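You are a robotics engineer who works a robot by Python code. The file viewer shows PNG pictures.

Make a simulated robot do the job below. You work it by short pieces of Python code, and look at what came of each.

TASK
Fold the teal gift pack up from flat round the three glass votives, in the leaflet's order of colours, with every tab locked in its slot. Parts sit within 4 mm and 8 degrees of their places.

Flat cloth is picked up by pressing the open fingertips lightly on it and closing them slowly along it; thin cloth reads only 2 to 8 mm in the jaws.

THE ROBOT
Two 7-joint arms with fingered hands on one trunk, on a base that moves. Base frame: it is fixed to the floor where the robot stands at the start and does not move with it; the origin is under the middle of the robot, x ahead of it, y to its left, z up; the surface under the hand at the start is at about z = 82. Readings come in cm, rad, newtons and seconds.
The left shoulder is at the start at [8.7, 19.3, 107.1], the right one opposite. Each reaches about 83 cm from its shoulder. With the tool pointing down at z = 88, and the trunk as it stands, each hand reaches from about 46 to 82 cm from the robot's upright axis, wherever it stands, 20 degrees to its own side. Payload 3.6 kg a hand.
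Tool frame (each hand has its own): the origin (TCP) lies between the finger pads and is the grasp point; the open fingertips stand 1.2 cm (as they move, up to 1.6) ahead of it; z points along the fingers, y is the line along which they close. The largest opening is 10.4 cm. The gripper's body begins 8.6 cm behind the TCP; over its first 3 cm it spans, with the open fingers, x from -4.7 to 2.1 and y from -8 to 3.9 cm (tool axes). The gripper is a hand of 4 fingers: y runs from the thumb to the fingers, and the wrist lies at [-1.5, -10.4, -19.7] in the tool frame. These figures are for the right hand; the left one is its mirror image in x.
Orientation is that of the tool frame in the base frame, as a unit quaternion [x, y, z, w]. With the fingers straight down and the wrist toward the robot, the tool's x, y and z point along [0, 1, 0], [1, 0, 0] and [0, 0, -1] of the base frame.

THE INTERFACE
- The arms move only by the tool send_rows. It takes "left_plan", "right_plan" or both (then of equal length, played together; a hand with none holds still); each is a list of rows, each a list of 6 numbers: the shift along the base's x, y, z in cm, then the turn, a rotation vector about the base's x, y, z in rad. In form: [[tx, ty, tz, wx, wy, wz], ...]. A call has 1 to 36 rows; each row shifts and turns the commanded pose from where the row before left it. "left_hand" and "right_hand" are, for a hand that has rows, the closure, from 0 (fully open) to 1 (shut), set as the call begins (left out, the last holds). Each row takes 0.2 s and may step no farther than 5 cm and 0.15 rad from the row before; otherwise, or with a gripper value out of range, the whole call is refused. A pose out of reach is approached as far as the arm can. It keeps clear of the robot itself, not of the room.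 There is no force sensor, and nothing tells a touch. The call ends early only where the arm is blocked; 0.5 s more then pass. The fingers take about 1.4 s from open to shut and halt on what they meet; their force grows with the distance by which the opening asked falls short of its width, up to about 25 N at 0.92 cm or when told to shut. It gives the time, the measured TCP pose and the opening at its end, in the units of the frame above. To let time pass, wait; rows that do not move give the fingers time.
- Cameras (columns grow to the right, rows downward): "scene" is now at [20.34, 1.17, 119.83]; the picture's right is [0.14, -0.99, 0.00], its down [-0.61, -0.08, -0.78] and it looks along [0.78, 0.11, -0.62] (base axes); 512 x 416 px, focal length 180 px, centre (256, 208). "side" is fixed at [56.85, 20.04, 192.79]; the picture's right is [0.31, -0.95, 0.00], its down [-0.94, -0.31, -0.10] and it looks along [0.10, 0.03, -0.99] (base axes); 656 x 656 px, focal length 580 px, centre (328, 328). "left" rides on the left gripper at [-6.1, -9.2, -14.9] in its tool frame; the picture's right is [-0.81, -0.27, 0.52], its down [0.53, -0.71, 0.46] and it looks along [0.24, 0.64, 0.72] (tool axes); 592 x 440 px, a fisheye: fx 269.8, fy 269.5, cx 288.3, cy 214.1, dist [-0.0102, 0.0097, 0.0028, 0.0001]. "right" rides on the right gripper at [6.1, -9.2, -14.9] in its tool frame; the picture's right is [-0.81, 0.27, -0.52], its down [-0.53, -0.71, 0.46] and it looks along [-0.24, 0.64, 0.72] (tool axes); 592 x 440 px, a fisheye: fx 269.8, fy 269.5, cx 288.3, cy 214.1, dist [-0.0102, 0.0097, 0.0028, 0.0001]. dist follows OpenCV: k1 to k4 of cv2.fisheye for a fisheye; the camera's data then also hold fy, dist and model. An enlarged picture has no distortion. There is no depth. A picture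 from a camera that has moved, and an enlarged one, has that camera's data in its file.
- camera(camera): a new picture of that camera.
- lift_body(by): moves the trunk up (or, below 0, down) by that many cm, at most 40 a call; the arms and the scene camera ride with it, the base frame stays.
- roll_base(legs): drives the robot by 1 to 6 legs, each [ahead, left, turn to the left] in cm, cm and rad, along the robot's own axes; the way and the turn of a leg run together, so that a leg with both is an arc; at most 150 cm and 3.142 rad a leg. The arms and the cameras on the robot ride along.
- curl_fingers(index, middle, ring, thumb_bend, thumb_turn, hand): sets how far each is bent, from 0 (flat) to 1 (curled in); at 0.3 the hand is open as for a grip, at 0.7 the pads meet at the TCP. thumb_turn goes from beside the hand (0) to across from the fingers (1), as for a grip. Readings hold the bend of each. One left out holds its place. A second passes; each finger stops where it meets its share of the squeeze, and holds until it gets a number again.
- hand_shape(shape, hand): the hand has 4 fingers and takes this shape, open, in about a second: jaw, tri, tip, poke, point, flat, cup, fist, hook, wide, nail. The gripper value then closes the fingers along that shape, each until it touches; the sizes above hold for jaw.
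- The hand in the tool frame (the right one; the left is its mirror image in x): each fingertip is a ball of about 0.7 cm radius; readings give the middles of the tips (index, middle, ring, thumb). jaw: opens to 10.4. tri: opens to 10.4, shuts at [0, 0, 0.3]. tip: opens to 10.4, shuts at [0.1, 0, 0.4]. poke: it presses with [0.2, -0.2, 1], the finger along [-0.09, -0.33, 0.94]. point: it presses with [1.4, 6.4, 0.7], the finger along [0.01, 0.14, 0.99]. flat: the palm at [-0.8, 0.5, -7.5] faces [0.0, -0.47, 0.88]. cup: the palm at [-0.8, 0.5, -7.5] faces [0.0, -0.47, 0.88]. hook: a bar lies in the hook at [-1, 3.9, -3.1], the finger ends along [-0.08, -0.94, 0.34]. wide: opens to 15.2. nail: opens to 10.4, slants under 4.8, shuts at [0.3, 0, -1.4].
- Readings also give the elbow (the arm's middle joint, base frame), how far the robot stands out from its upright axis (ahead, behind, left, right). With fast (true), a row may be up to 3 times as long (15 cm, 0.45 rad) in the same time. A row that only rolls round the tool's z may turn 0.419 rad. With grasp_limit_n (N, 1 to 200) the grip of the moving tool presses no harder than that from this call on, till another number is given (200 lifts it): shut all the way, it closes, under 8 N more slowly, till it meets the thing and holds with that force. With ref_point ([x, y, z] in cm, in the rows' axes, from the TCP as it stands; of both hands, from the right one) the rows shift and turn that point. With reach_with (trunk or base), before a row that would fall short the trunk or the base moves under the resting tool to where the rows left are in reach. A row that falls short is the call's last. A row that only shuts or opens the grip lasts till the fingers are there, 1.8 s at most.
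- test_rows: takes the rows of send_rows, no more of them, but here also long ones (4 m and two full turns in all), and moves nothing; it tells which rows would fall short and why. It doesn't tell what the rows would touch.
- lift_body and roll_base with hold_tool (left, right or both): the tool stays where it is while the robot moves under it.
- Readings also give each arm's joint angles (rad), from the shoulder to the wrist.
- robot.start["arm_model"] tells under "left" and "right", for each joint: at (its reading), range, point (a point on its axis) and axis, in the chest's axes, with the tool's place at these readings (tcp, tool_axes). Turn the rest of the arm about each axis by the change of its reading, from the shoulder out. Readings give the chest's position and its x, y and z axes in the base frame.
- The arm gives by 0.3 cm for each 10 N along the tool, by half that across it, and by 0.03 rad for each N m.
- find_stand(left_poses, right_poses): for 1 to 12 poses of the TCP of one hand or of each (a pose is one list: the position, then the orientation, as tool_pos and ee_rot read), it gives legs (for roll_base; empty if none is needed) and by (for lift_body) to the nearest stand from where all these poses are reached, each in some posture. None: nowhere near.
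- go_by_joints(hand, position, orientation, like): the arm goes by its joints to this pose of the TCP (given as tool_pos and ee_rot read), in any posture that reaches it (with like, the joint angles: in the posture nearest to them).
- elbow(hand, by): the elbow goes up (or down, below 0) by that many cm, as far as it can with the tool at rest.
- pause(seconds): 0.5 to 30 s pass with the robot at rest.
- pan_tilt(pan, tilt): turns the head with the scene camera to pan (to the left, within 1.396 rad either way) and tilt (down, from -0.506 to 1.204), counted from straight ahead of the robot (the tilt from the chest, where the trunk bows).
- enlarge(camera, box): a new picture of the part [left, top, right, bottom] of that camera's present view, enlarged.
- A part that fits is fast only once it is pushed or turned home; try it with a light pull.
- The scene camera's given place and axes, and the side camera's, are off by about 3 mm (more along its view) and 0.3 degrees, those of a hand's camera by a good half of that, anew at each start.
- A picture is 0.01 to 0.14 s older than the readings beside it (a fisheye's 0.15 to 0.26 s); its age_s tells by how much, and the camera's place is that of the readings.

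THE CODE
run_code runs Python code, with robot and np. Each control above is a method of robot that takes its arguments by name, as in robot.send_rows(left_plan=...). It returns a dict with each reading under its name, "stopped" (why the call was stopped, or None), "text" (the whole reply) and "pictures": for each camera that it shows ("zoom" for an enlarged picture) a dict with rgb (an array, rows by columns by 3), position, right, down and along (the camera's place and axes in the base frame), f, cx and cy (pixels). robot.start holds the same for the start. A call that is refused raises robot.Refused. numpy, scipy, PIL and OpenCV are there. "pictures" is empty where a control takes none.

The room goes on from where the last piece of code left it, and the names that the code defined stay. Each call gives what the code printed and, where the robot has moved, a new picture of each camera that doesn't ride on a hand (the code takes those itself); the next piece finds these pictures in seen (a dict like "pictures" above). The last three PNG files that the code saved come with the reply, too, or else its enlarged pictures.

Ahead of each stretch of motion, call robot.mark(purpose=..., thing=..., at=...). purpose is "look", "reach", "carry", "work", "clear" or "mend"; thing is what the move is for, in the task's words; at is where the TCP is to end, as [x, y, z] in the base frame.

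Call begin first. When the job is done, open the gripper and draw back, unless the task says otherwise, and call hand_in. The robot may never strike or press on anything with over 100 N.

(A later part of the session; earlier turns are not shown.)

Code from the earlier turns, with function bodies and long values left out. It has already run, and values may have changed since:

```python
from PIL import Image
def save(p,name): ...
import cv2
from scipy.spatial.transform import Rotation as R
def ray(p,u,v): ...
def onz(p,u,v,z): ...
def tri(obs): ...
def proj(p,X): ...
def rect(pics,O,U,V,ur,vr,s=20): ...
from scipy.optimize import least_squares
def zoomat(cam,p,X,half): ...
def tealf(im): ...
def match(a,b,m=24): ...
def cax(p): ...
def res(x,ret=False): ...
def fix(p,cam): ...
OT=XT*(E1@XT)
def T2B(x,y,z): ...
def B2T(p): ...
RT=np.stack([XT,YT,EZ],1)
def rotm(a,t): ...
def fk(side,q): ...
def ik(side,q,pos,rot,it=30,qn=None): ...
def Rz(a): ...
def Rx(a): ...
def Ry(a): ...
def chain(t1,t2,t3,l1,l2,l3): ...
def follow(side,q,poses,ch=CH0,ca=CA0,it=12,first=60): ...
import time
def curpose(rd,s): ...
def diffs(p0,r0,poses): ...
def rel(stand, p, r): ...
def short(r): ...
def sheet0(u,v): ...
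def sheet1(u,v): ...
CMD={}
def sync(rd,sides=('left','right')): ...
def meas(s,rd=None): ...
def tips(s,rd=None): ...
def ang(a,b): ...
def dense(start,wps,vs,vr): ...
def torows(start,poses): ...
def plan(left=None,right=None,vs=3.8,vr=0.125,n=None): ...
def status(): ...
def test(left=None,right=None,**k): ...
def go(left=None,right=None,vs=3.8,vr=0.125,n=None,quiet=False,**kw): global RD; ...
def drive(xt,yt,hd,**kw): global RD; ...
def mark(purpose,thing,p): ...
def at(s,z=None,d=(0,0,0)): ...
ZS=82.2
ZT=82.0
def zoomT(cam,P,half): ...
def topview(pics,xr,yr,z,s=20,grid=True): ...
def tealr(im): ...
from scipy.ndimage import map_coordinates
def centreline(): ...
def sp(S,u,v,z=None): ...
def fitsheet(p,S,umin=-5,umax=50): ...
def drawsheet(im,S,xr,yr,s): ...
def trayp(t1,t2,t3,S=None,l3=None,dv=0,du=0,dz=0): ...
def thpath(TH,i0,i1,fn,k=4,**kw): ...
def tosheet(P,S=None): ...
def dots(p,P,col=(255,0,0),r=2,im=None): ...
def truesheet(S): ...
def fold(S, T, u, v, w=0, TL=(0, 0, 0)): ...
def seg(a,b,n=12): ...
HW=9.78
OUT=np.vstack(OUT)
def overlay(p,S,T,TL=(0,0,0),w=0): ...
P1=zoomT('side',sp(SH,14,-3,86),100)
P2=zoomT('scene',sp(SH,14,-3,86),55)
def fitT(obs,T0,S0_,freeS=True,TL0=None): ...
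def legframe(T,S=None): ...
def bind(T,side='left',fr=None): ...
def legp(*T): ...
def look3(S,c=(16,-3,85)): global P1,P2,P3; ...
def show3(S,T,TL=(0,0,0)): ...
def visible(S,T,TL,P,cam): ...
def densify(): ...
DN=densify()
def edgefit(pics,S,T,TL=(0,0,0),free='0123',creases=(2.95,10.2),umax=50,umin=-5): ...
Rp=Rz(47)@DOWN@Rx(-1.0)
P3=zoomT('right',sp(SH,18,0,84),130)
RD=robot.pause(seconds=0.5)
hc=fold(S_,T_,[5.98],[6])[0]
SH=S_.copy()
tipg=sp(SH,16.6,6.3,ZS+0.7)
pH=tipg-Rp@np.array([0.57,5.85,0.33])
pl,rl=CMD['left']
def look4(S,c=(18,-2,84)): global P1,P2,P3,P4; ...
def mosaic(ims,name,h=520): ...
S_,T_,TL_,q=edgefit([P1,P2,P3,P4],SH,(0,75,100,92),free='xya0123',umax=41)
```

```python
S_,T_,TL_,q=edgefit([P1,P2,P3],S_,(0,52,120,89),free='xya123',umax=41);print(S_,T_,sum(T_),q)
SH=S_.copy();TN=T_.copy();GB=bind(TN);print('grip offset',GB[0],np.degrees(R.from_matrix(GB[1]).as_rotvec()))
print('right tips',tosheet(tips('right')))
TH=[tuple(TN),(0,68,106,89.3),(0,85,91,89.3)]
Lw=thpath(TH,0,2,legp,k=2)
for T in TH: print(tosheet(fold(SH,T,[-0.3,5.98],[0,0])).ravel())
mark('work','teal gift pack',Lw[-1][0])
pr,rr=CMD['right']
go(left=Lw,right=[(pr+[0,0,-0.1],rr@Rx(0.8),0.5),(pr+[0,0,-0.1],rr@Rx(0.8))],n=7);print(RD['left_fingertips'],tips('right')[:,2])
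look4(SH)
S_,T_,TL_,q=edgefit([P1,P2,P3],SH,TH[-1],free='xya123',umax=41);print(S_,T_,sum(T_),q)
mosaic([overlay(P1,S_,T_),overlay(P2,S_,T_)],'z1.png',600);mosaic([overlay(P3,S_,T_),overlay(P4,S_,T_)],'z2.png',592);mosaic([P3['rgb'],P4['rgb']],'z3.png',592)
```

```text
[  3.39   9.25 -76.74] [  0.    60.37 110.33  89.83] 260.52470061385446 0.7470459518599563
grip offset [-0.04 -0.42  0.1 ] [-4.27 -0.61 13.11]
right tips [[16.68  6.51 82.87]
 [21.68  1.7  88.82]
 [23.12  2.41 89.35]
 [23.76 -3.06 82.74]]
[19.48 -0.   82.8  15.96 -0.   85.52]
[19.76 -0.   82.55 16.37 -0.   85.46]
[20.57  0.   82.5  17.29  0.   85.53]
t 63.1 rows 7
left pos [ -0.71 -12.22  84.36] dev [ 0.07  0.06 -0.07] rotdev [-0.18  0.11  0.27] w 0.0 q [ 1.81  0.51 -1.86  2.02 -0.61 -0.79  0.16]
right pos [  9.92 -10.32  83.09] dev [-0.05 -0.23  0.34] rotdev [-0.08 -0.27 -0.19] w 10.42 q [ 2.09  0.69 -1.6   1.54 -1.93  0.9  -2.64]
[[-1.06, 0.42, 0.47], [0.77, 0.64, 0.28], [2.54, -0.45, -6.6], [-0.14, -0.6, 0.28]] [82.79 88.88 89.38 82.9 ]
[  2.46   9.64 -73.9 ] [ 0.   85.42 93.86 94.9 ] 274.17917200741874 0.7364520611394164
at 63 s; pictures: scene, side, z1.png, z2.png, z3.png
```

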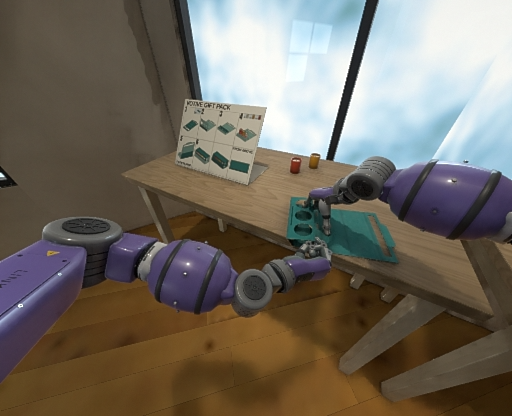

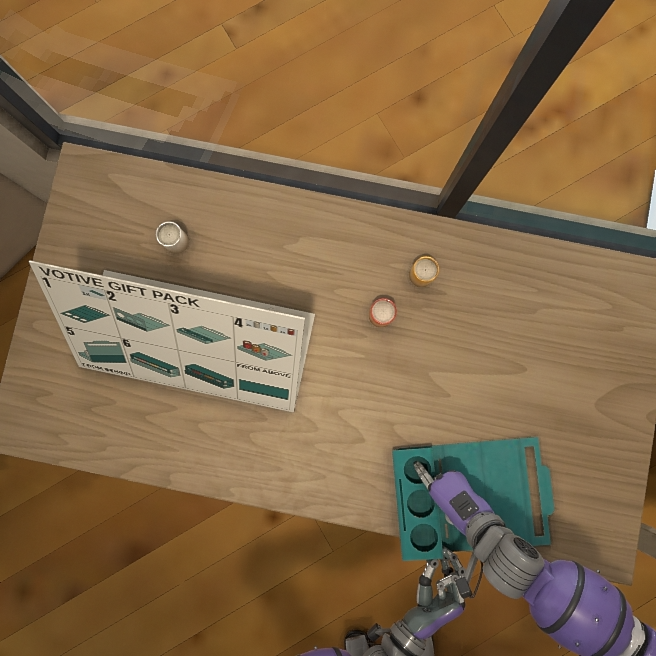

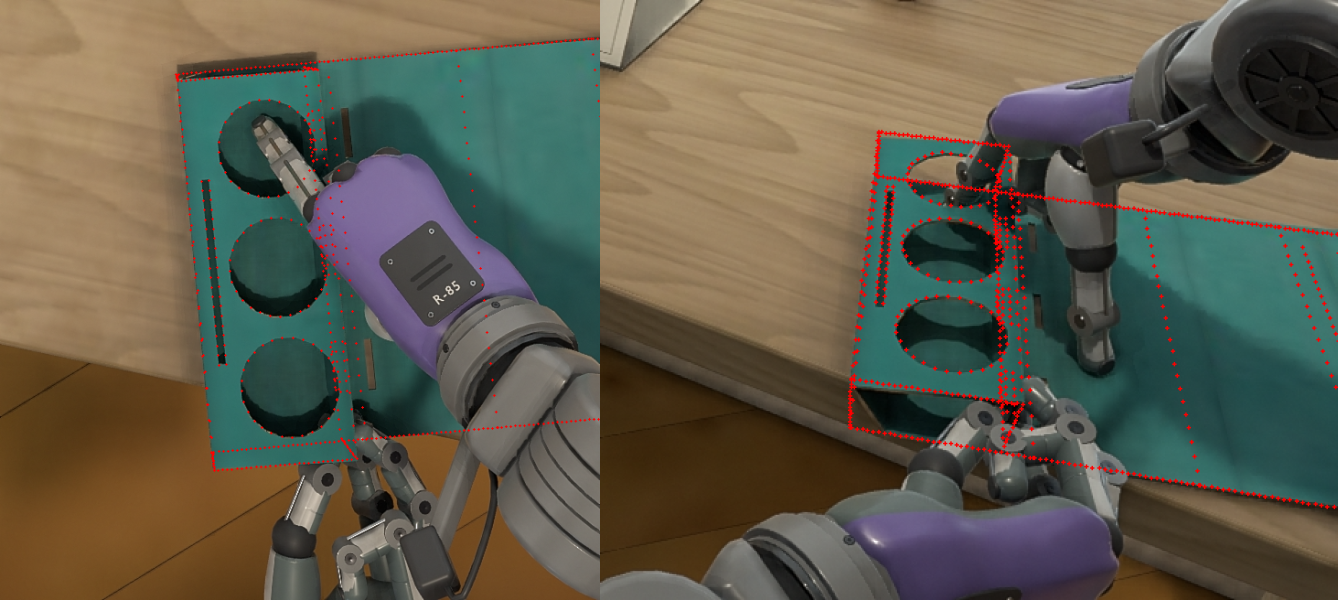

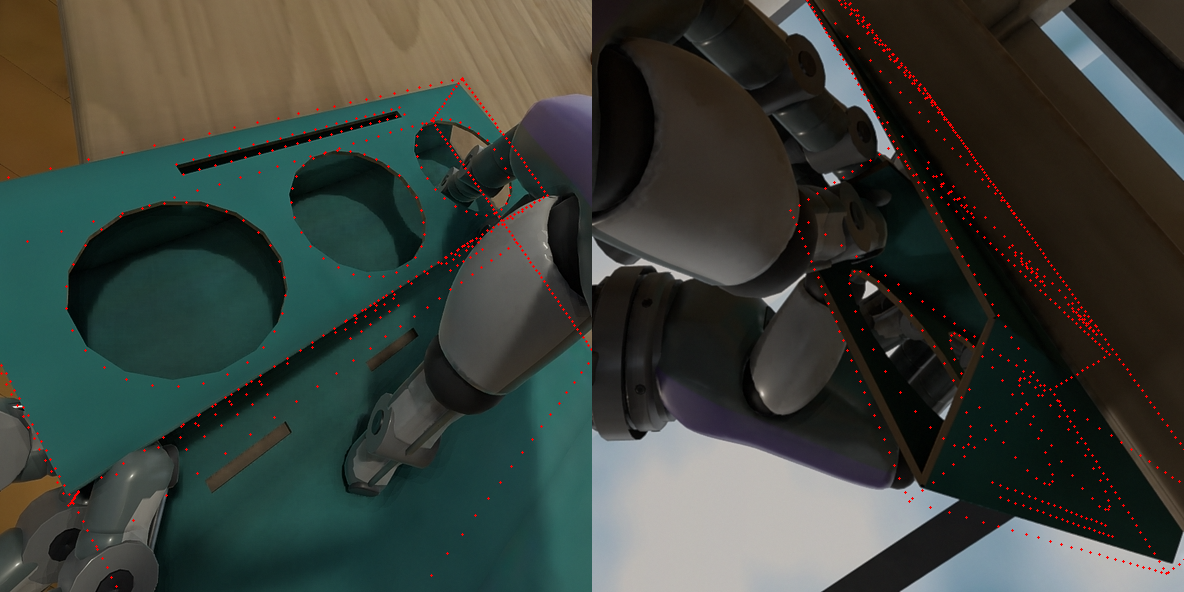

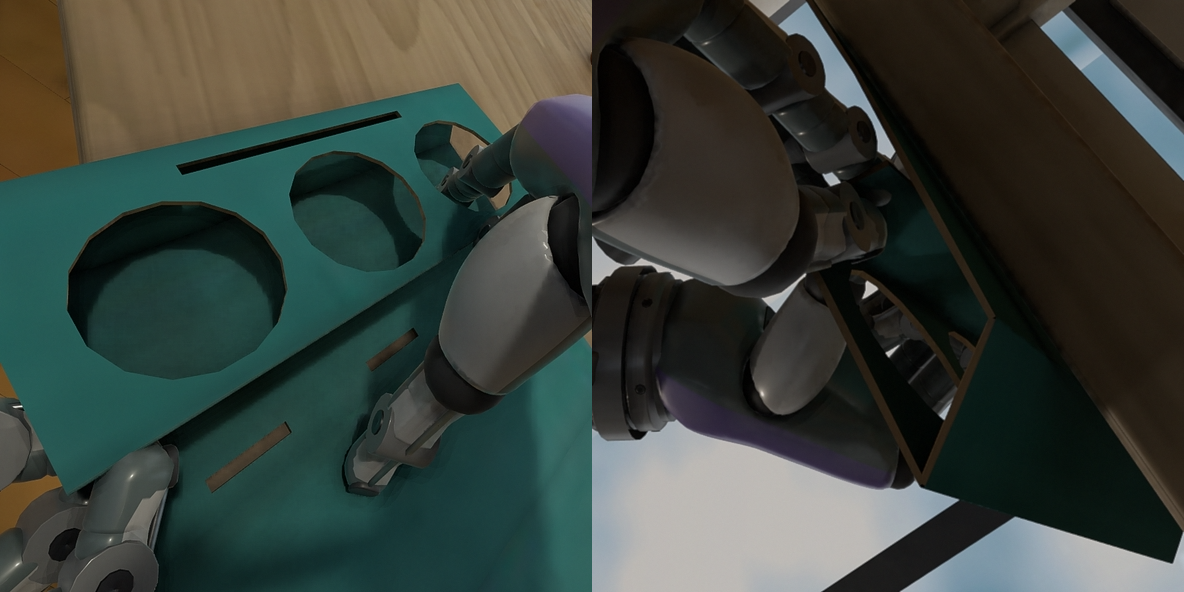

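```python
def fullfit(Sf0,starts,pics,free='0123',TL=(0,0,0)):
    z1=zoomT('side',sp(truesheet(Sf0),31,0),90);best=None
    for da in [0,3,-3]:
        c=sp(Sf0,30,0);S=np.array([0,0,Sf0[2]+da]);S[:2]=c[:2]-sp(S,30,0)[:2]
        Sf,e=fitsheet(z1,S,umin=21.6)
        if best is None or e<best[1]: best=(Sf,e)
    Sf=best[0];S=truesheet(Sf);print('flat part',S,best[1]);res=[]
    for T0 in starts:
        S_,T_,TL_,q=edgefit(pics,S,T0,free=free,umax=30);res.append((q,T_));print('  ',T_,round(sum(T_),1),round(q,3))
    return Sf,S,max(res,key=lambda a:a[0])[1]
SHf,SH,T_=fullfit(np.array([2.6,8.5,-74.1]),[(0,55,118,90),(3,50,122,90),(0,65,110,90)],[P1,P2,P3,P4])
print(tosheet(fold(SH,T_,[-0.3,5.98],[0,0])).ravel(),'right tips',tosheet(tips('right'))[[0,3]].ravel(),'left',tosheet(tips('left'))[[0,1,3]].ravel())
P4=zoomT('left',sp(SH,18,-9,84),70)
mosaic([overlay(P1,SH,T_),overlay(P2,SH,T_)],'z1.png',600);mosaic([overlay(P3,SH,T_),overlay(P4,SH,T_)],'z2.png',592)
Image.fromarray((255*(np.asarray(P4['rgb'])/255.)**0.55).astype(np.uint8)).save('z3.png')
```

```text
flat part [  3.02   8.03 -74.15] 0.016282115
   [  1.7   49.97 122.1   89.2 ] 263.0 0.725
   [  1.7   49.97 122.1   89.2 ] 263.0 0.725
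   [  1.7   49.97 122.1   89.2 ] 263.0 0.725
[19.   -0.   82.37 15.59  0.   85.27] right tips [15.99  6.41 82.79 22.71 -3.41 82.9 ] left [18.77 -8.7  83.24 19.23 -8.92 85.03 17.88 -8.77 84.3 ]
at 63 s; pictures: z1.png, z2.png, z3.png
```

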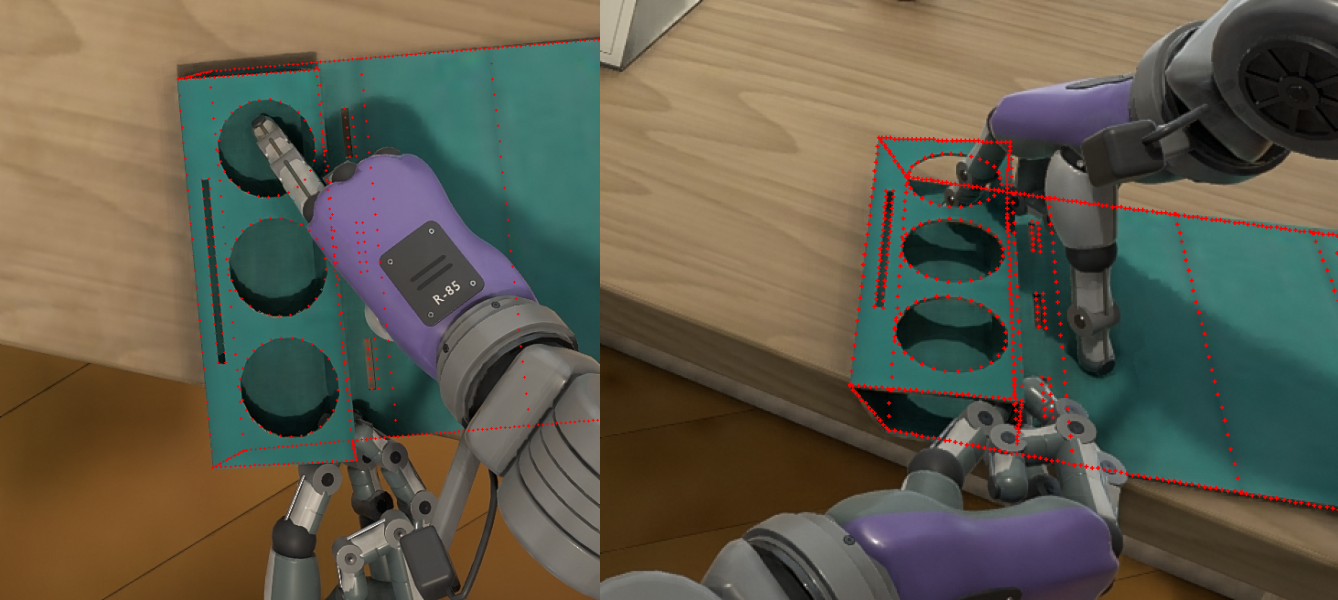

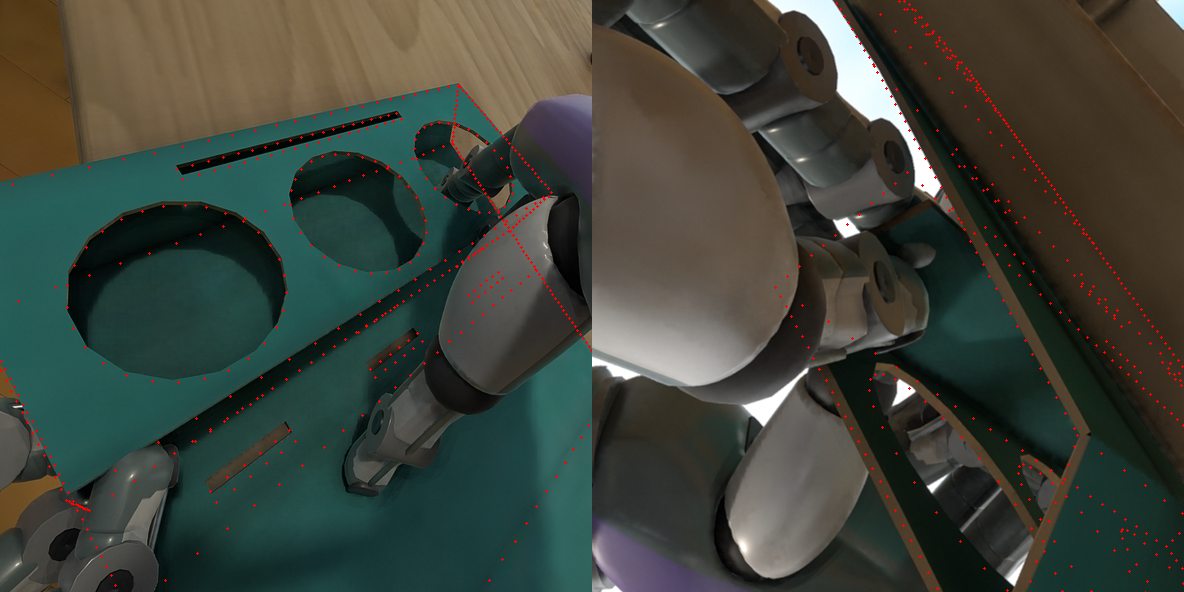

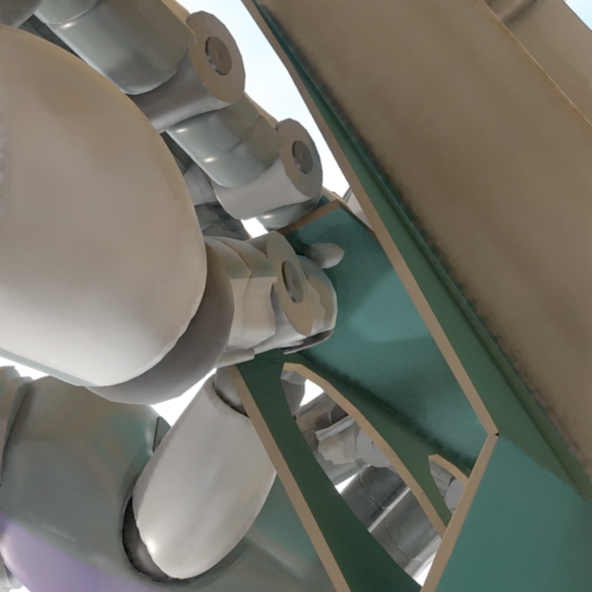

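```python
TN=T_.copy();GB=bind(TN);print('grip offset',GB[0],np.degrees(R.from_matrix(GB[1]).as_rotvec()))
pr,rr=CMD['right']
mark('mend','teal gift pack',legp(0,86,89,89.2)[0])
go(right=[(pr*[1,1,0]+[0,0,82.4],rr@Rx(-0.7))],n=2);print(tips('right')[:,2])
TH=[tuple(TN),(0,66,107,89.2),(0,80,94,89.2)]
Lw=thpath(TH,0,2,legp,k=2)
go(left=Lw,n=6);print(RD['left_fingertips'],tips('right')[:,2])
look4(SH)
SHf,SH,T_=fullfit(SHf,[(0,55,118,90),(0,80,95,89),(0,68,107,90)],[P1,P2,P3,P4])
print(tosheet(fold(SH,T_,[-0.3,5.98],[0,0])).ravel(),'right tips',tosheet(tips('right'))[[0,3]].ravel(),'left',tosheet(tips('left'))[[0,1,3]].ravel())
def gam(p,g=0.6): return (255*(np.asarray(p['rgb'] if isinstance(p,dict) else p)/255.)**g).astype(np.uint8)
mosaic([overlay(P1,SH,T_),overlay(P2,SH,T_)],'z1.png',600);mosaic([gam(P3),gam(P4)],'z3.png',592)
```

```text
grip offset [ 0.1  -0.25 -0.11] [-6.86 -0.66 15.45]
t 64.0 rows 2
left pos [ -0.72 -12.24  84.37] dev [ 0.06  0.04 -0.06] rotdev [-0.18  0.11  0.27] w 0.0 q [ 1.81  0.51 -1.86  2.02 -0.61 -0.79  0.16]
right pos [  9.97 -10.38  82.98] dev [-0.01 -0.28  0.58] rotdev [ 0.03 -0.08 -0.19] w 10.44 q [ 2.09  0.7  -1.6   1.55 -1.94  0.89 -2.63]
[82.75 88.78 89.24 82.82]
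t 65.7 rows 6
left pos [ -0.44 -13.5   84.65] dev [-0.04  0.13 -0.14] rotdev [-0.32  0.13  0.36] w 0.0 q [ 1.81  0.47 -1.85  2.01 -0.58 -0.81  0.13]
right pos [  9.99 -10.4   82.8 ] dev [ 0.02 -0.31  0.4 ] rotdev [ 0.03 -0.08 -0.08] w 10.57 q [ 2.09  0.7  -1.6   1.55 -1.94  0.89 -2.63]
[[-1.06, 0.42, 0.47], [0.77, 0.36, 0.25], [2.54, -0.45, -6.6], [-0.22, -0.56, 0.35]] [82.53 88.57 89.06 82.7 ]
flat part [  1.4    6.98 -68.81] 0.010880001
   [  0.41  51.01 119.39  89.98] 260.8 0.799
   [  0.43  50.96 119.57  69.71] 240.7 0.749
   [  0.42  50.96 119.43  78.85] 249.7 0.743
[19.06 -0.   82.57 15.55  0.   85.29] right tips [16.08  6.74 82.53 22.44 -3.64 82.7 ] left [18.79 -8.73 83.53 18.95 -8.96 85.36 17.93 -8.66 84.51]
at 66 s; pictures: scene, side, z1.png, z3.png
```

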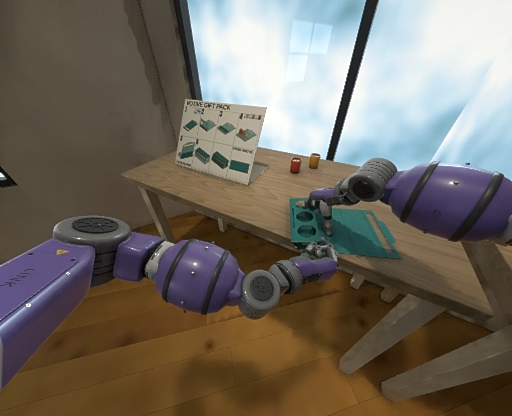

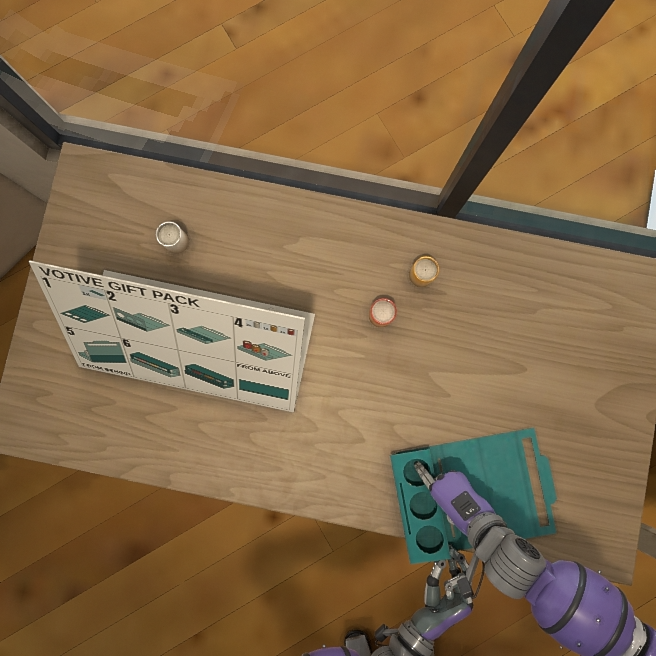

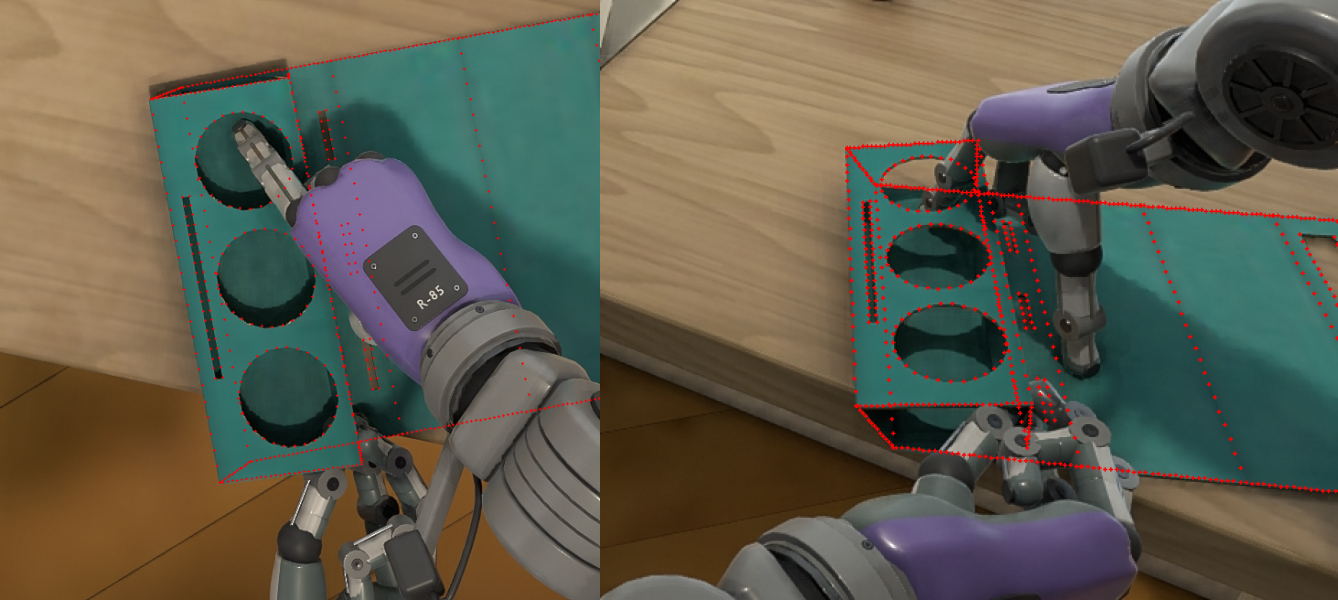

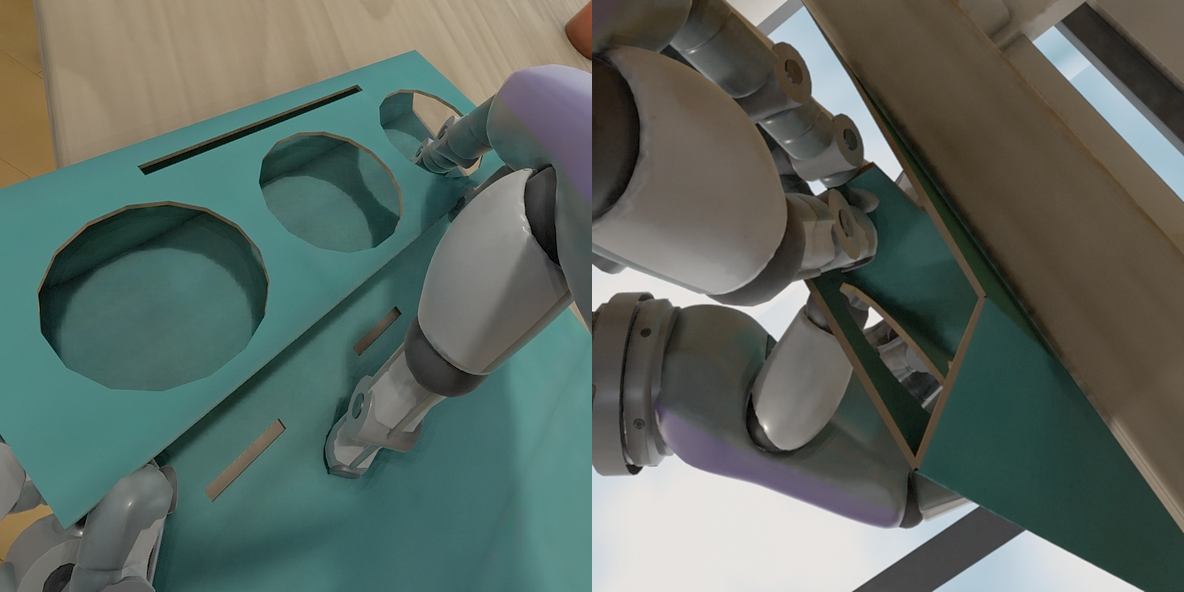

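```python
Image.fromarray(gam(zoomT('right',sp(SH,19.5,5,85),45))).save('z1.png')
Image.fromarray(gam(zoomT('scene',sp(SH,19.5,5,85),16))).save('z2.png')
Image.fromarray(gam(zoomT('side',sp(SH,19.5,5,85),35))).save('z3.png')
print(RD['right_bend'],tosheet(tips('right')))
```

```text
[0.3, 1.0, 1.0, 0.33, 0.99] [[16.08  6.74 82.53]
 [20.59  1.51 88.57]
 [22.02  1.87 89.06]
 [22.44 -3.64 82.7 ]]
at 66 s; pictures: z1.png, z2.png, z3.png
```

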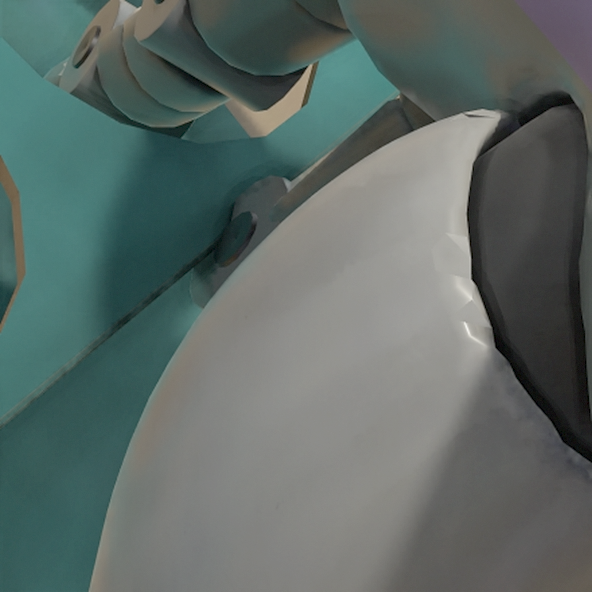

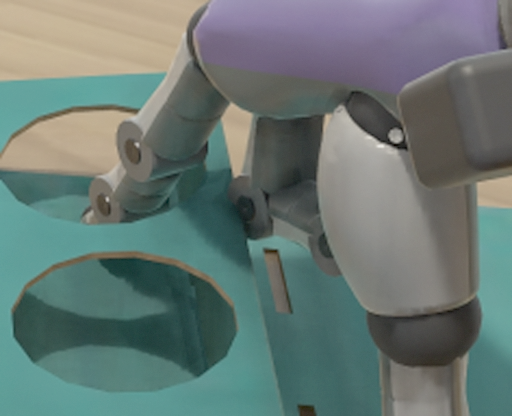

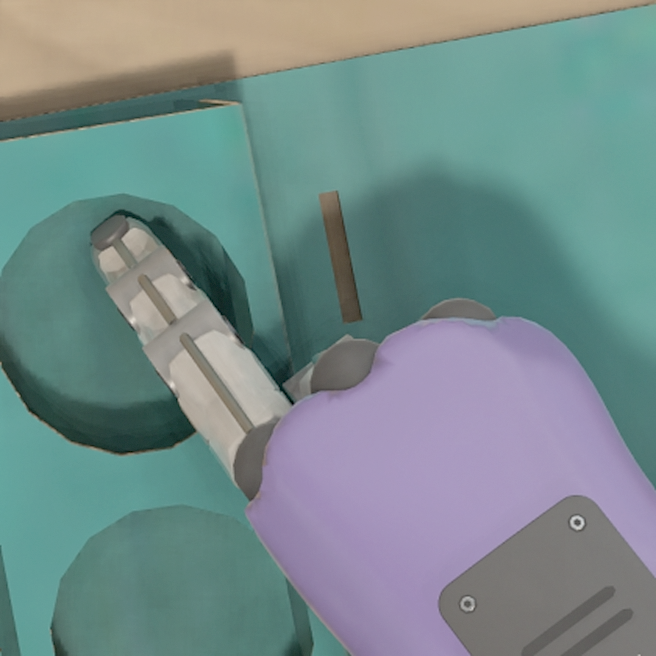

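```python
TN=T_.copy();TN[0]=0;GB=bind(T_);print('grip offset',GB[0],np.degrees(R.from_matrix(GB[1]).as_rotvec()))
ti=np.array(RD['right_fingertips'][0]);pr,rr=CMD['right'];tipc=pr+rr@ti;print('tip cmd',tipc,tips('right')[0])
piv=tips('right')[0].copy()
def rotabout(S,piv,da):
    d=Rz(da)[:2,:2]@(S[:2]-piv[:2]);return np.array([piv[0]+d[0],piv[1]+d[1],S[2]+da])
da=-89-SH[2];S2=rotabout(SH,piv,da);print('sheet goal',S2,'near edge xt',sp(S2,[13,37],[-9.78,-9.78])[:,0])
pl,rl=CMD['left'];Lw=[]
for s in [0.15,0.4,0.7,1.0]:
    d=Rz(da*s)@(pl-piv);Lw.append((piv+d+[0,0,0.1],Rz(-7.6*s)@rl))
Rw=[]
for s,z in [(0.0,82.72),(0.33,82.75),(0.66,82.75),(1.0,82.75)]:
    r=rr@Rx(18*s);Rw.append((np.r_[tipc[:2],z]-r@ti,r,1.0))
if test(left=Lw,right=Rw,n=12):
    mark('mend','teal gift pack',Lw[-1][0])
    go(right=[Rw[0]],n=1,quiet=True)
    go(left=Lw,right=Rw[1:],n=12);print(RD['left_fingertips'],tips('right')[:,2])
    SHf=rotabout(SHf,piv,da);SH=S2;look4(SH)
    SHf,SH,T_=fullfit(SHf,[(0,51,119,90),(0,45,125,89)],[P1,P2,P3,P4])
    print(tosheet(fold(SH,T_,[-0.3,5.98],[0,0])).ravel(),'right tips',tosheet(tips('right'))[[0,3]].ravel(),'left',tosheet(tips('left'))[[0,1,3]].ravel())
    mosaic([overlay(P1,SH,T_),overlay(P2,SH,T_)],'z1.png',600);mosaic([gam(P3),gam(P4)],'z3.png',592)
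    Image.fromarray(gam(zoomT('scene',sp(SH,19.5,5,85),16))).save('z2.png')
```

```text
grip offset [ 0.27 -0.13 -0.03] [-12.2   -0.83  17.84]
tip cmd [13.47 -5.26 82.12] [13.49 -5.58 82.53]
sheet goal [  6.48  10.39 -89.  ] near edge xt [-3.07 -2.65]
test 12 rows: every row is in reach
t 69.8 rows 12
left pos [-2.31 -8.33 84.93] dev [0.02 0.01 0.04] rotdev [-0.12 -0.16 -0.08] w 0.0 q [ 1.81  0.71 -1.81  2.06 -0.8  -0.5   0.29]
right pos [10.04 -9.86 84.75] dev [-0.19 -0.04 -0.09] rotdev [ 0.37  0.17 -0.17] w 10.38 q [ 2.17  0.47 -1.59  1.18 -1.65  1.22 -2.88]
[[-0.89, 0.43, 0.39], [0.79, 0.53, 0.35], [2.54, -0.45, -6.6], [-0.08, -0.62, 0.27]] [82.87 90.5  91.01 86.38]
flat part [  5.29  10.2  -85.03] 0.03574069
   [  3.89  33.24 131.41  94.78] 263.3 0.648
   [  3.89  33.25 131.41  94.78] 263.3 0.648
[18.34 -0.   82.76 14.99 -0.   85.39] right tips [16.15  6.66 82.87 24.43 -1.18 86.38] left [18.12 -8.81 83.98 18.46 -8.86 85.63 17.2  -8.86 84.94]
at 70 s; pictures: scene, side, z1.png, z3.png, z2.png
```

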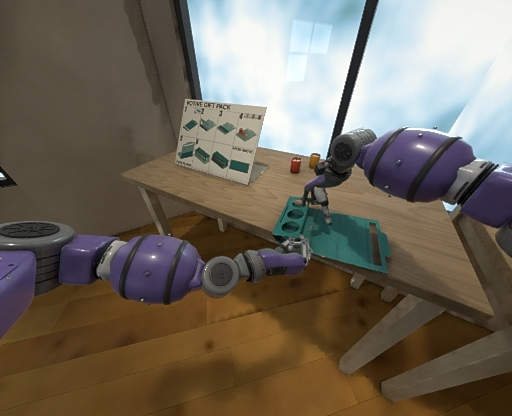

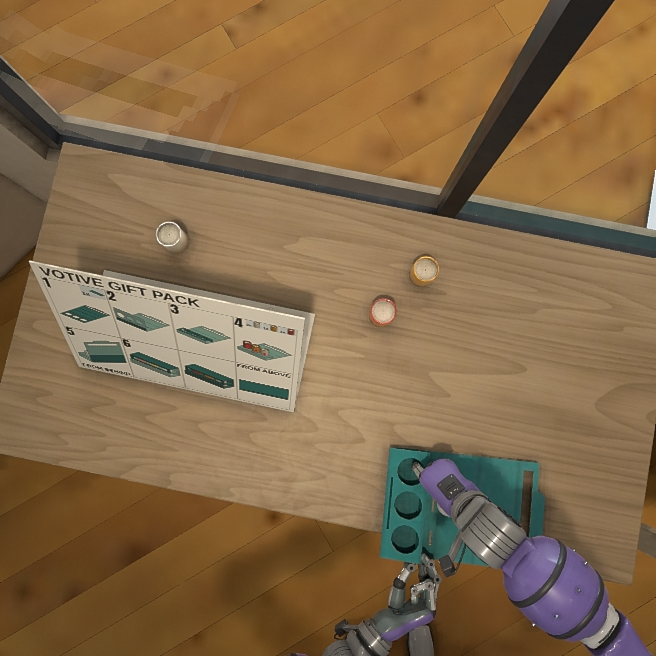

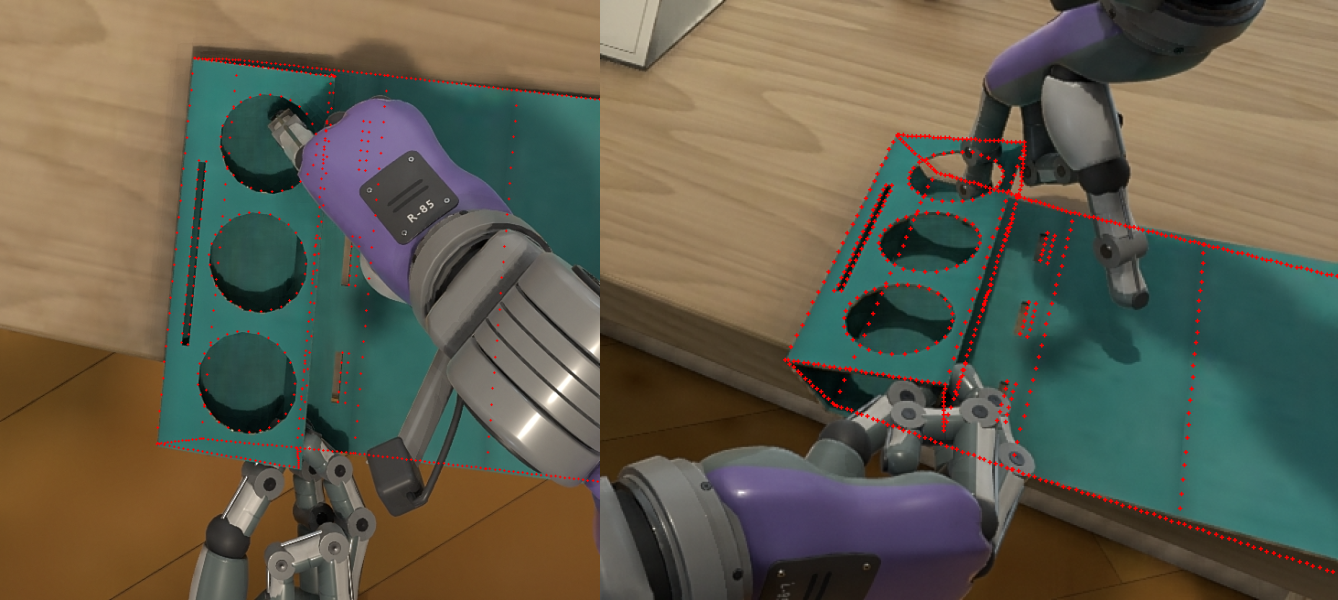

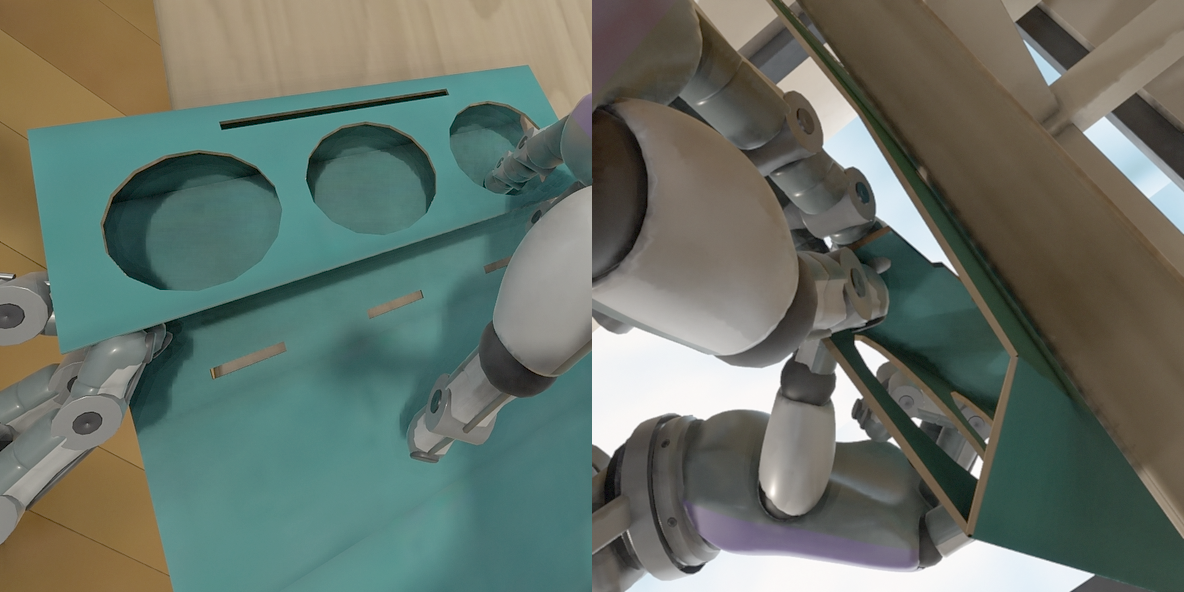

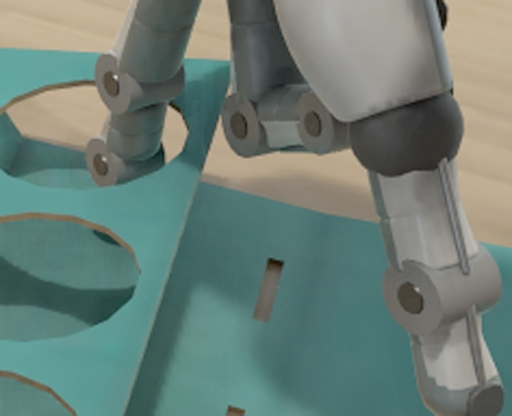

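```python
def refit(S,starts,pics,free='xya0123',shifts=(0,0.35,-0.35),**kw):
    res=[]
    for T0 in starts:
        for du in shifts:
            S0_=np.r_[sp(S,du,0)[:2],S[2]]
            S_,T_,TL_,q=edgefit(pics,S0_,T0,free=free,creases=(2.95,10.2),**kw);res.append((q,S_,T_,TL_))
    res.sort(key=lambda a:-a[0])
    for q,S_,T_,TL_ in res[:3]: print('  ',S_,T_,round(sum(T_),1),TL_,round(q,3))
    return res[0][1:]
Pw=zoomT('side',sp(SH,24,0),125)
SH,T_,_=refit(SH,[(2,38,128,91)],[P1,P2,P3,P4,Pw])
def rep():
    print('tab,hole',tosheet(fold(SH,T_,[-0.3,5.98],[0,0])).ravel(),'right tips',tosheet(tips('right'))[[0,3]].ravel(),'left',tosheet(tips('left'))[[0,1,3]].ravel())
rep()
GB=bind(T_);print('grip offset',GB[0],np.degrees(R.from_matrix(GB[1]).as_rotvec()))
mark('work','teal gift pack',legp(0,70,103,90)[0])
go(right=[at('right',d=(0,0,-0.33))],n=1);print(tips('right')[:,2])
TH=[tuple(T_),(0,54,117,90),(0,70,103,90)]
go(left=thpath(TH,0,2,legp,k=2),n=6);print(RD['left_fingertips'],tips('right')[:,2])
look4(SH);Pw=zoomT('side',sp(SH,24,0),125)
SH,T_,_=refit(SH,[TH[-1],TH[1]],[P1,P2,P3,P4,Pw]);rep()
mosaic([overlay(P1,SH,T_),overlay(P2,SH,T_)],'z1.png',600);mosaic([gam(overlay(P3,SH,T_)),gam(P4)],'z3.png',592)
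Image.fromarray(gam(zoomT('scene',sp(SH,19.5,5,85),16))).save('z2.png')
```

```text
[  5.08  10.49 -84.49] [  1.77  44.27 123.08  94.84] 264.0 [0. 0. 0.] 0.656
   [  5.17  10.25 -84.74] [  3.35  36.2  129.12  95.11] 263.8 [0. 0. 0.] 0.65
   [  5.1   10.38 -84.48] [  2.45  40.62 125.81  95.04] 263.9 [0. 0. 0.] 0.638
tab,hole [18.63  0.   82.75 15.31 -0.   85.41] right tips [16.53  6.68 82.87 24.74 -1.24 86.38] left [18.35 -8.81 83.98 18.69 -8.86 85.63 17.43 -8.85 84.94]
grip offset [ 0.19 -0.36 -0.08] [-4.12 -0.68 14.68]
t 70.3 rows 1
left pos [-2.33 -8.33 84.91] dev [-0.    0.01  0.02] rotdev [-0.12 -0.16 -0.08] w 0.0 q [ 1.8   0.71 -1.81  2.06 -0.8  -0.5   0.29]
right pos [ 10.09 -10.04  84.72] dev [-0.14 -0.22  0.21] rotdev [ 0.3  -0.02  0.11] w 10.33 q [ 2.17  0.47 -1.59  1.18 -1.65  1.21 -2.88]
[82.83 90.48 90.99 86.34]
t 71.8 rows 6
left pos [-2.13 -9.66 84.9 ] dev [ 0.07 -0.13  0.06] rotdev [-0.04  0.13  0.02] w 0.0 q [ 1.8   0.68 -1.81  2.05 -0.78 -0.53  0.28]
right pos [ 10.11 -10.08  84.71] dev [-0.12 -0.26  0.2 ] rotdev [ 0.51 -0.11  0.1 ] w 10.25 q [ 2.17  0.47 -1.59  1.19 -1.65  1.21 -2.88]
[[-0.91, 0.48, 0.39], [0.79, 0.53, 0.35], [2.54, -0.45, -6.6], [-0.08, -0.62, 0.27]] [82.82 90.47 90.98 86.33]
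   [  4.15   9.77 -81.47] [  0.38  47.27 120.17  99.6 ] 267.4 [0. 0. 0.] 0.658
   [  4.15   9.77 -81.47] [  0.38  47.27 120.17  99.6 ] 267.4 [0. 0. 0.] 0.658
   [  4.15   9.77 -81.47] [  0.37  47.28 120.16  99.6 ] 267.4 [0. 0. 0.] 0.658
tab,hole [18.46  0.   82.76 15.35  0.   85.37] right tips [16.52  6.68 82.82 24.15 -1.46 86.33] left [18.69 -8.76 83.93 18.96 -8.81 85.61 17.7  -8.75 84.9 ]
at 72 s; pictures: scene, side, z1.png, z3.png, z2.png
```

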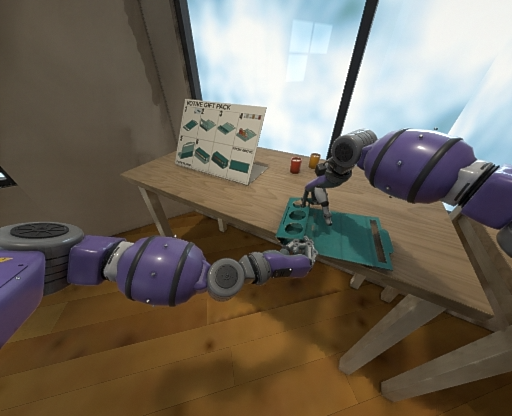

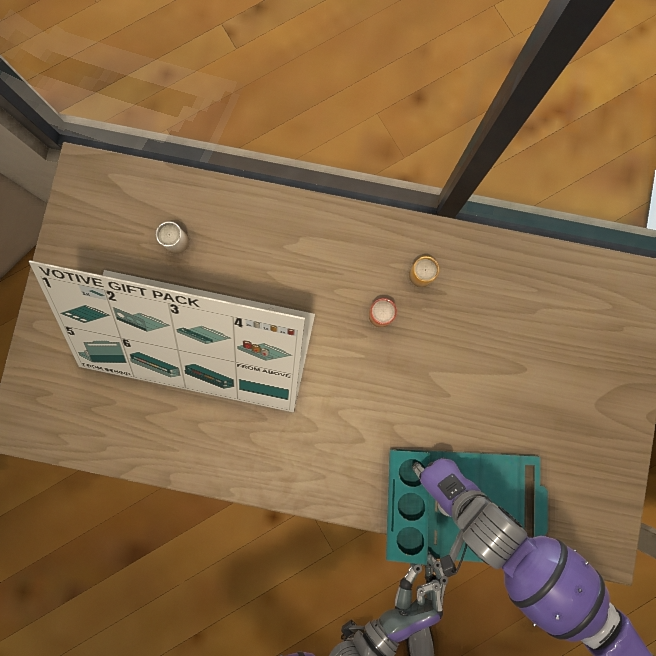

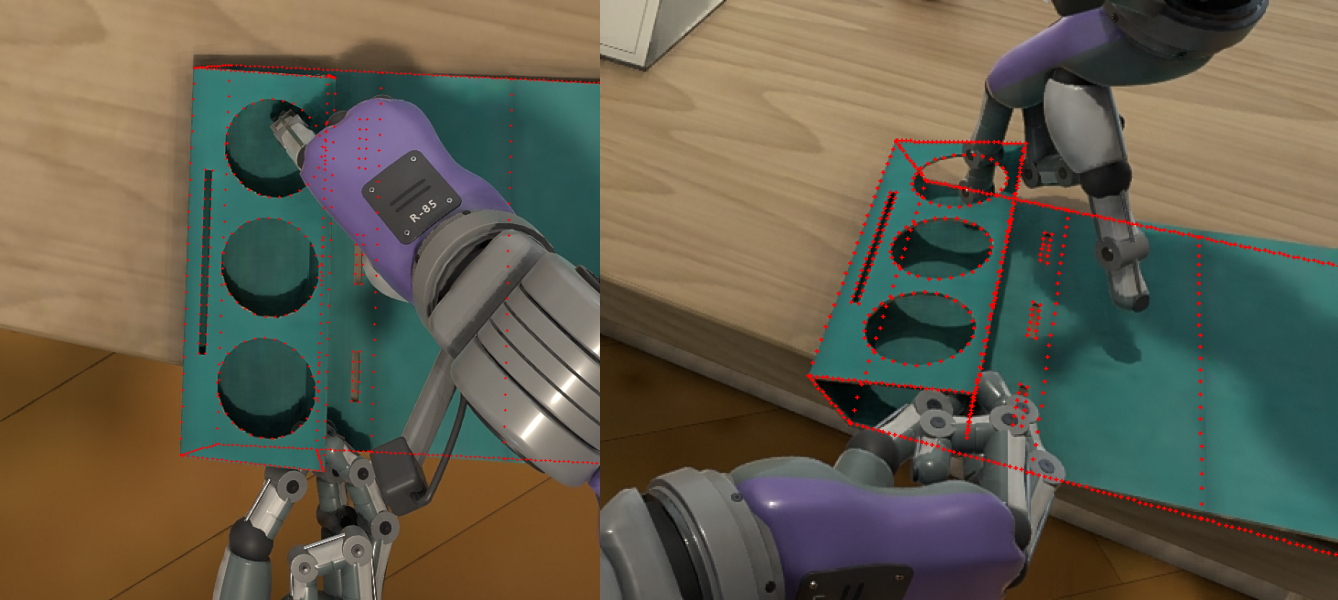

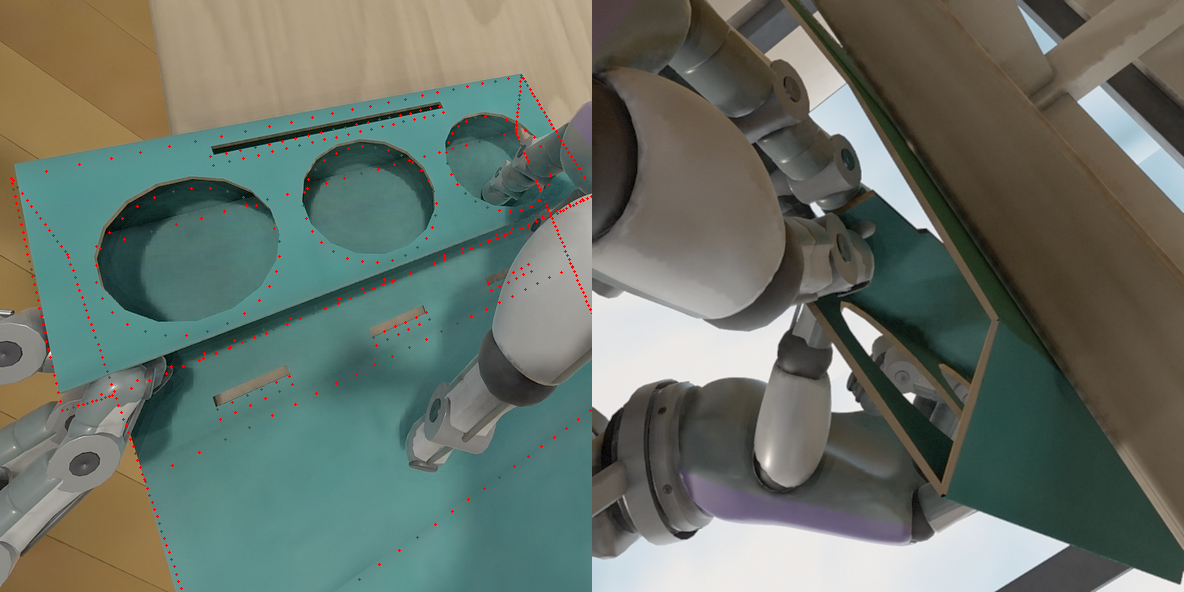

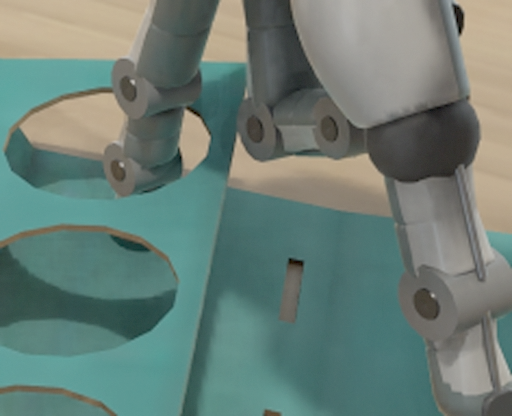

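```python
def edgefit(pics,S,T,TL=(0,0,0),free='0123',creases=(2.95,10.2),umax=50,umin=-5,offs=None,ret=False):
    pts=np.vstack([DN]+[seg((h,-HW),(h,HW),50) for h in creases]);pts=pts[(pts[:,0]<umax)&(pts[:,0]>umin)]
    wt=np.where((abs(pts[:,0]-20.55)<0.25)&(abs(pts[:,1])<8),2.0,1.0)
    x0=np.r_[S,T,TL].astype(float);idx=[{'x':0,'y':1,'a':2,'0':3,'1':4,'2':5,'3':6,'4':7,'5':8,'6':9}[c] for c in free];n=len(idx)
    DT=[];sg=[]
    for p in pics:
        if '_dt' not in p:
            g=cv2.GaussianBlur((np.log(np.asarray(p['rgb']).astype(np.float32)+12)*70-150).clip(0,255),(0,0),1.0).astype(np.uint8)
            p['_dt']=cv2.distanceTransform(255-cv2.Canny(g,14,36,L2gradient=True),cv2.DIST_L2,5)
        DT.append(p['_dt']);sg.append(0.01 if p['position'][2]>150 else 0.25)
    D=np.zeros(3*len(pics));sg=np.repeat(sg,3)
    for fs in [0.35,0.15,0.08]:
        P=fold(x0[:3],x0[3:7],pts[:,0],pts[:,1],0,x0[7:]);ms=[];sc=[]
        for p in pics:
            c=B2T(p['position']);q=proj(p,OT+P@RT.T);h,w=p['rgb'].shape[:2]
            m=visible(x0[:3],x0[3:7],x0[7:],P,c)&(q[:,0]>4)&(q[:,0]<w-4)&(q[:,1]>4)&(q[:,1]<h-4)
            if c[2]<ZT: m&=(c[2]+(P[:,2]-c[2])*(0-c[0])/(P[:,0]-c[0]+1e-9)>ZT)|(P[:,0]<0)
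            ms.append(m);sc.append(np.linalg.norm(P[m]-c,axis=1)/p['f'])
        def raw(y):
            x=x0.copy();x[idx]=y[:n];P=OT+fold(x[:3],x[3:7],pts[:,0],pts[:,1],0,x[7:])@RT.T;o=[]
            for k,(p,d,m,s) in enumerate(zip(pics,DT,ms,sc)):
                q=proj(p,P[m]-y[n+3*k:n+3*k+3])-0.5;o.append(map_coordinates(d,[q[:,1],q[:,0]],order=1,mode='nearest')*s)
            return np.concatenate(o)
        ww=np.concatenate([wt[m] for m in ms])
        def f(y): return np.r_[ww*fs*np.sqrt(np.log1p((raw(y)/fs)**2)),y[n:]/sg*fs*2]
        st=np.r_[np.array([0.03,0.03,0.1]+[0.3]*7)[idx],np.minimum(sg,0.03)]
        jac=lambda y:np.stack([(f(y+e)-f(y-e))/(2*e.sum()) for e in np.diag(st)],1)
        s=least_squares(f,np.r_[x0[idx],D],jac=jac,x_scale=st,max_nfev=25);x0[idx]=s.x[:n];D=s.x[n:]
    global LASTD;LASTD=D.reshape(-1,3)
    return x0[:3],x0[3:7],x0[7:],float(np.average(raw(s.x)<0.1,weights=ww))
def refit(S,starts,pics,free='xya0123',shifts=(0,),TL=(0,0,0),**kw):
    res=[]
    for T0 in starts:
        for du in shifts:
            S_,T_,TL_,q=edgefit(pics,np.r_[sp(S,du,0)[:2],S[2]],T0,TL,free=free,**kw);res.append((q,S_,T_,TL_,LASTD))
    res.sort(key=lambda a:-a[0])
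    for q,S_,T_,TL_,D in res[:3]: print('  ',S_,T_,round(sum(T_),1),TL_,round(q,3))
    for p,d in zip(pics,res[0][4]): p['_off']=d
    return res[0][1:4]
def overlay(p,S,T,TL=(0,0,0),w=0):
    return dots(p,fold(S,T,OUT[:,0],OUT[:,1],w,TL)-RT.T@p.get('_off',np.zeros(3)),r=1)
t0=time.time()
SH,T_,_=refit(SH,[(0,47,120,92),(0,55,113,90)],[P1,P2,P3,P4,Pw]);rep();print(LASTD,time.time()-t0)
mosaic([gam(overlay(P3,SH,T_)),gam(overlay(P4,SH,T_))],'z3.png',592)
```

```text
[  4.16   9.85 -81.58] [  0.11  49.15 118.8   93.5 ] 261.6 [0. 0. 0.] 0.76
   [  4.16   9.85 -81.58] [  0.11  49.15 118.8   93.5 ] 261.6 [0. 0. 0.] 0.76
tab,hole [18.86 -0.   82.79 15.42  0.   85.37] right tips [16.58  6.68 82.82 24.23 -1.44 86.33] left [18.78 -8.75 83.93 19.05 -8.8  85.61 17.79 -8.74 84.9 ]
[[ 0.   -0.   -0.  ]
 [-0.14  0.02  0.07]
 [ 0.05 -0.33  0.13]
 [-0.43  0.13 -0.1 ]
 [-0.    0.   -0.  ]] 10.689377784729004
at 72 s; pictures: z3.png
```

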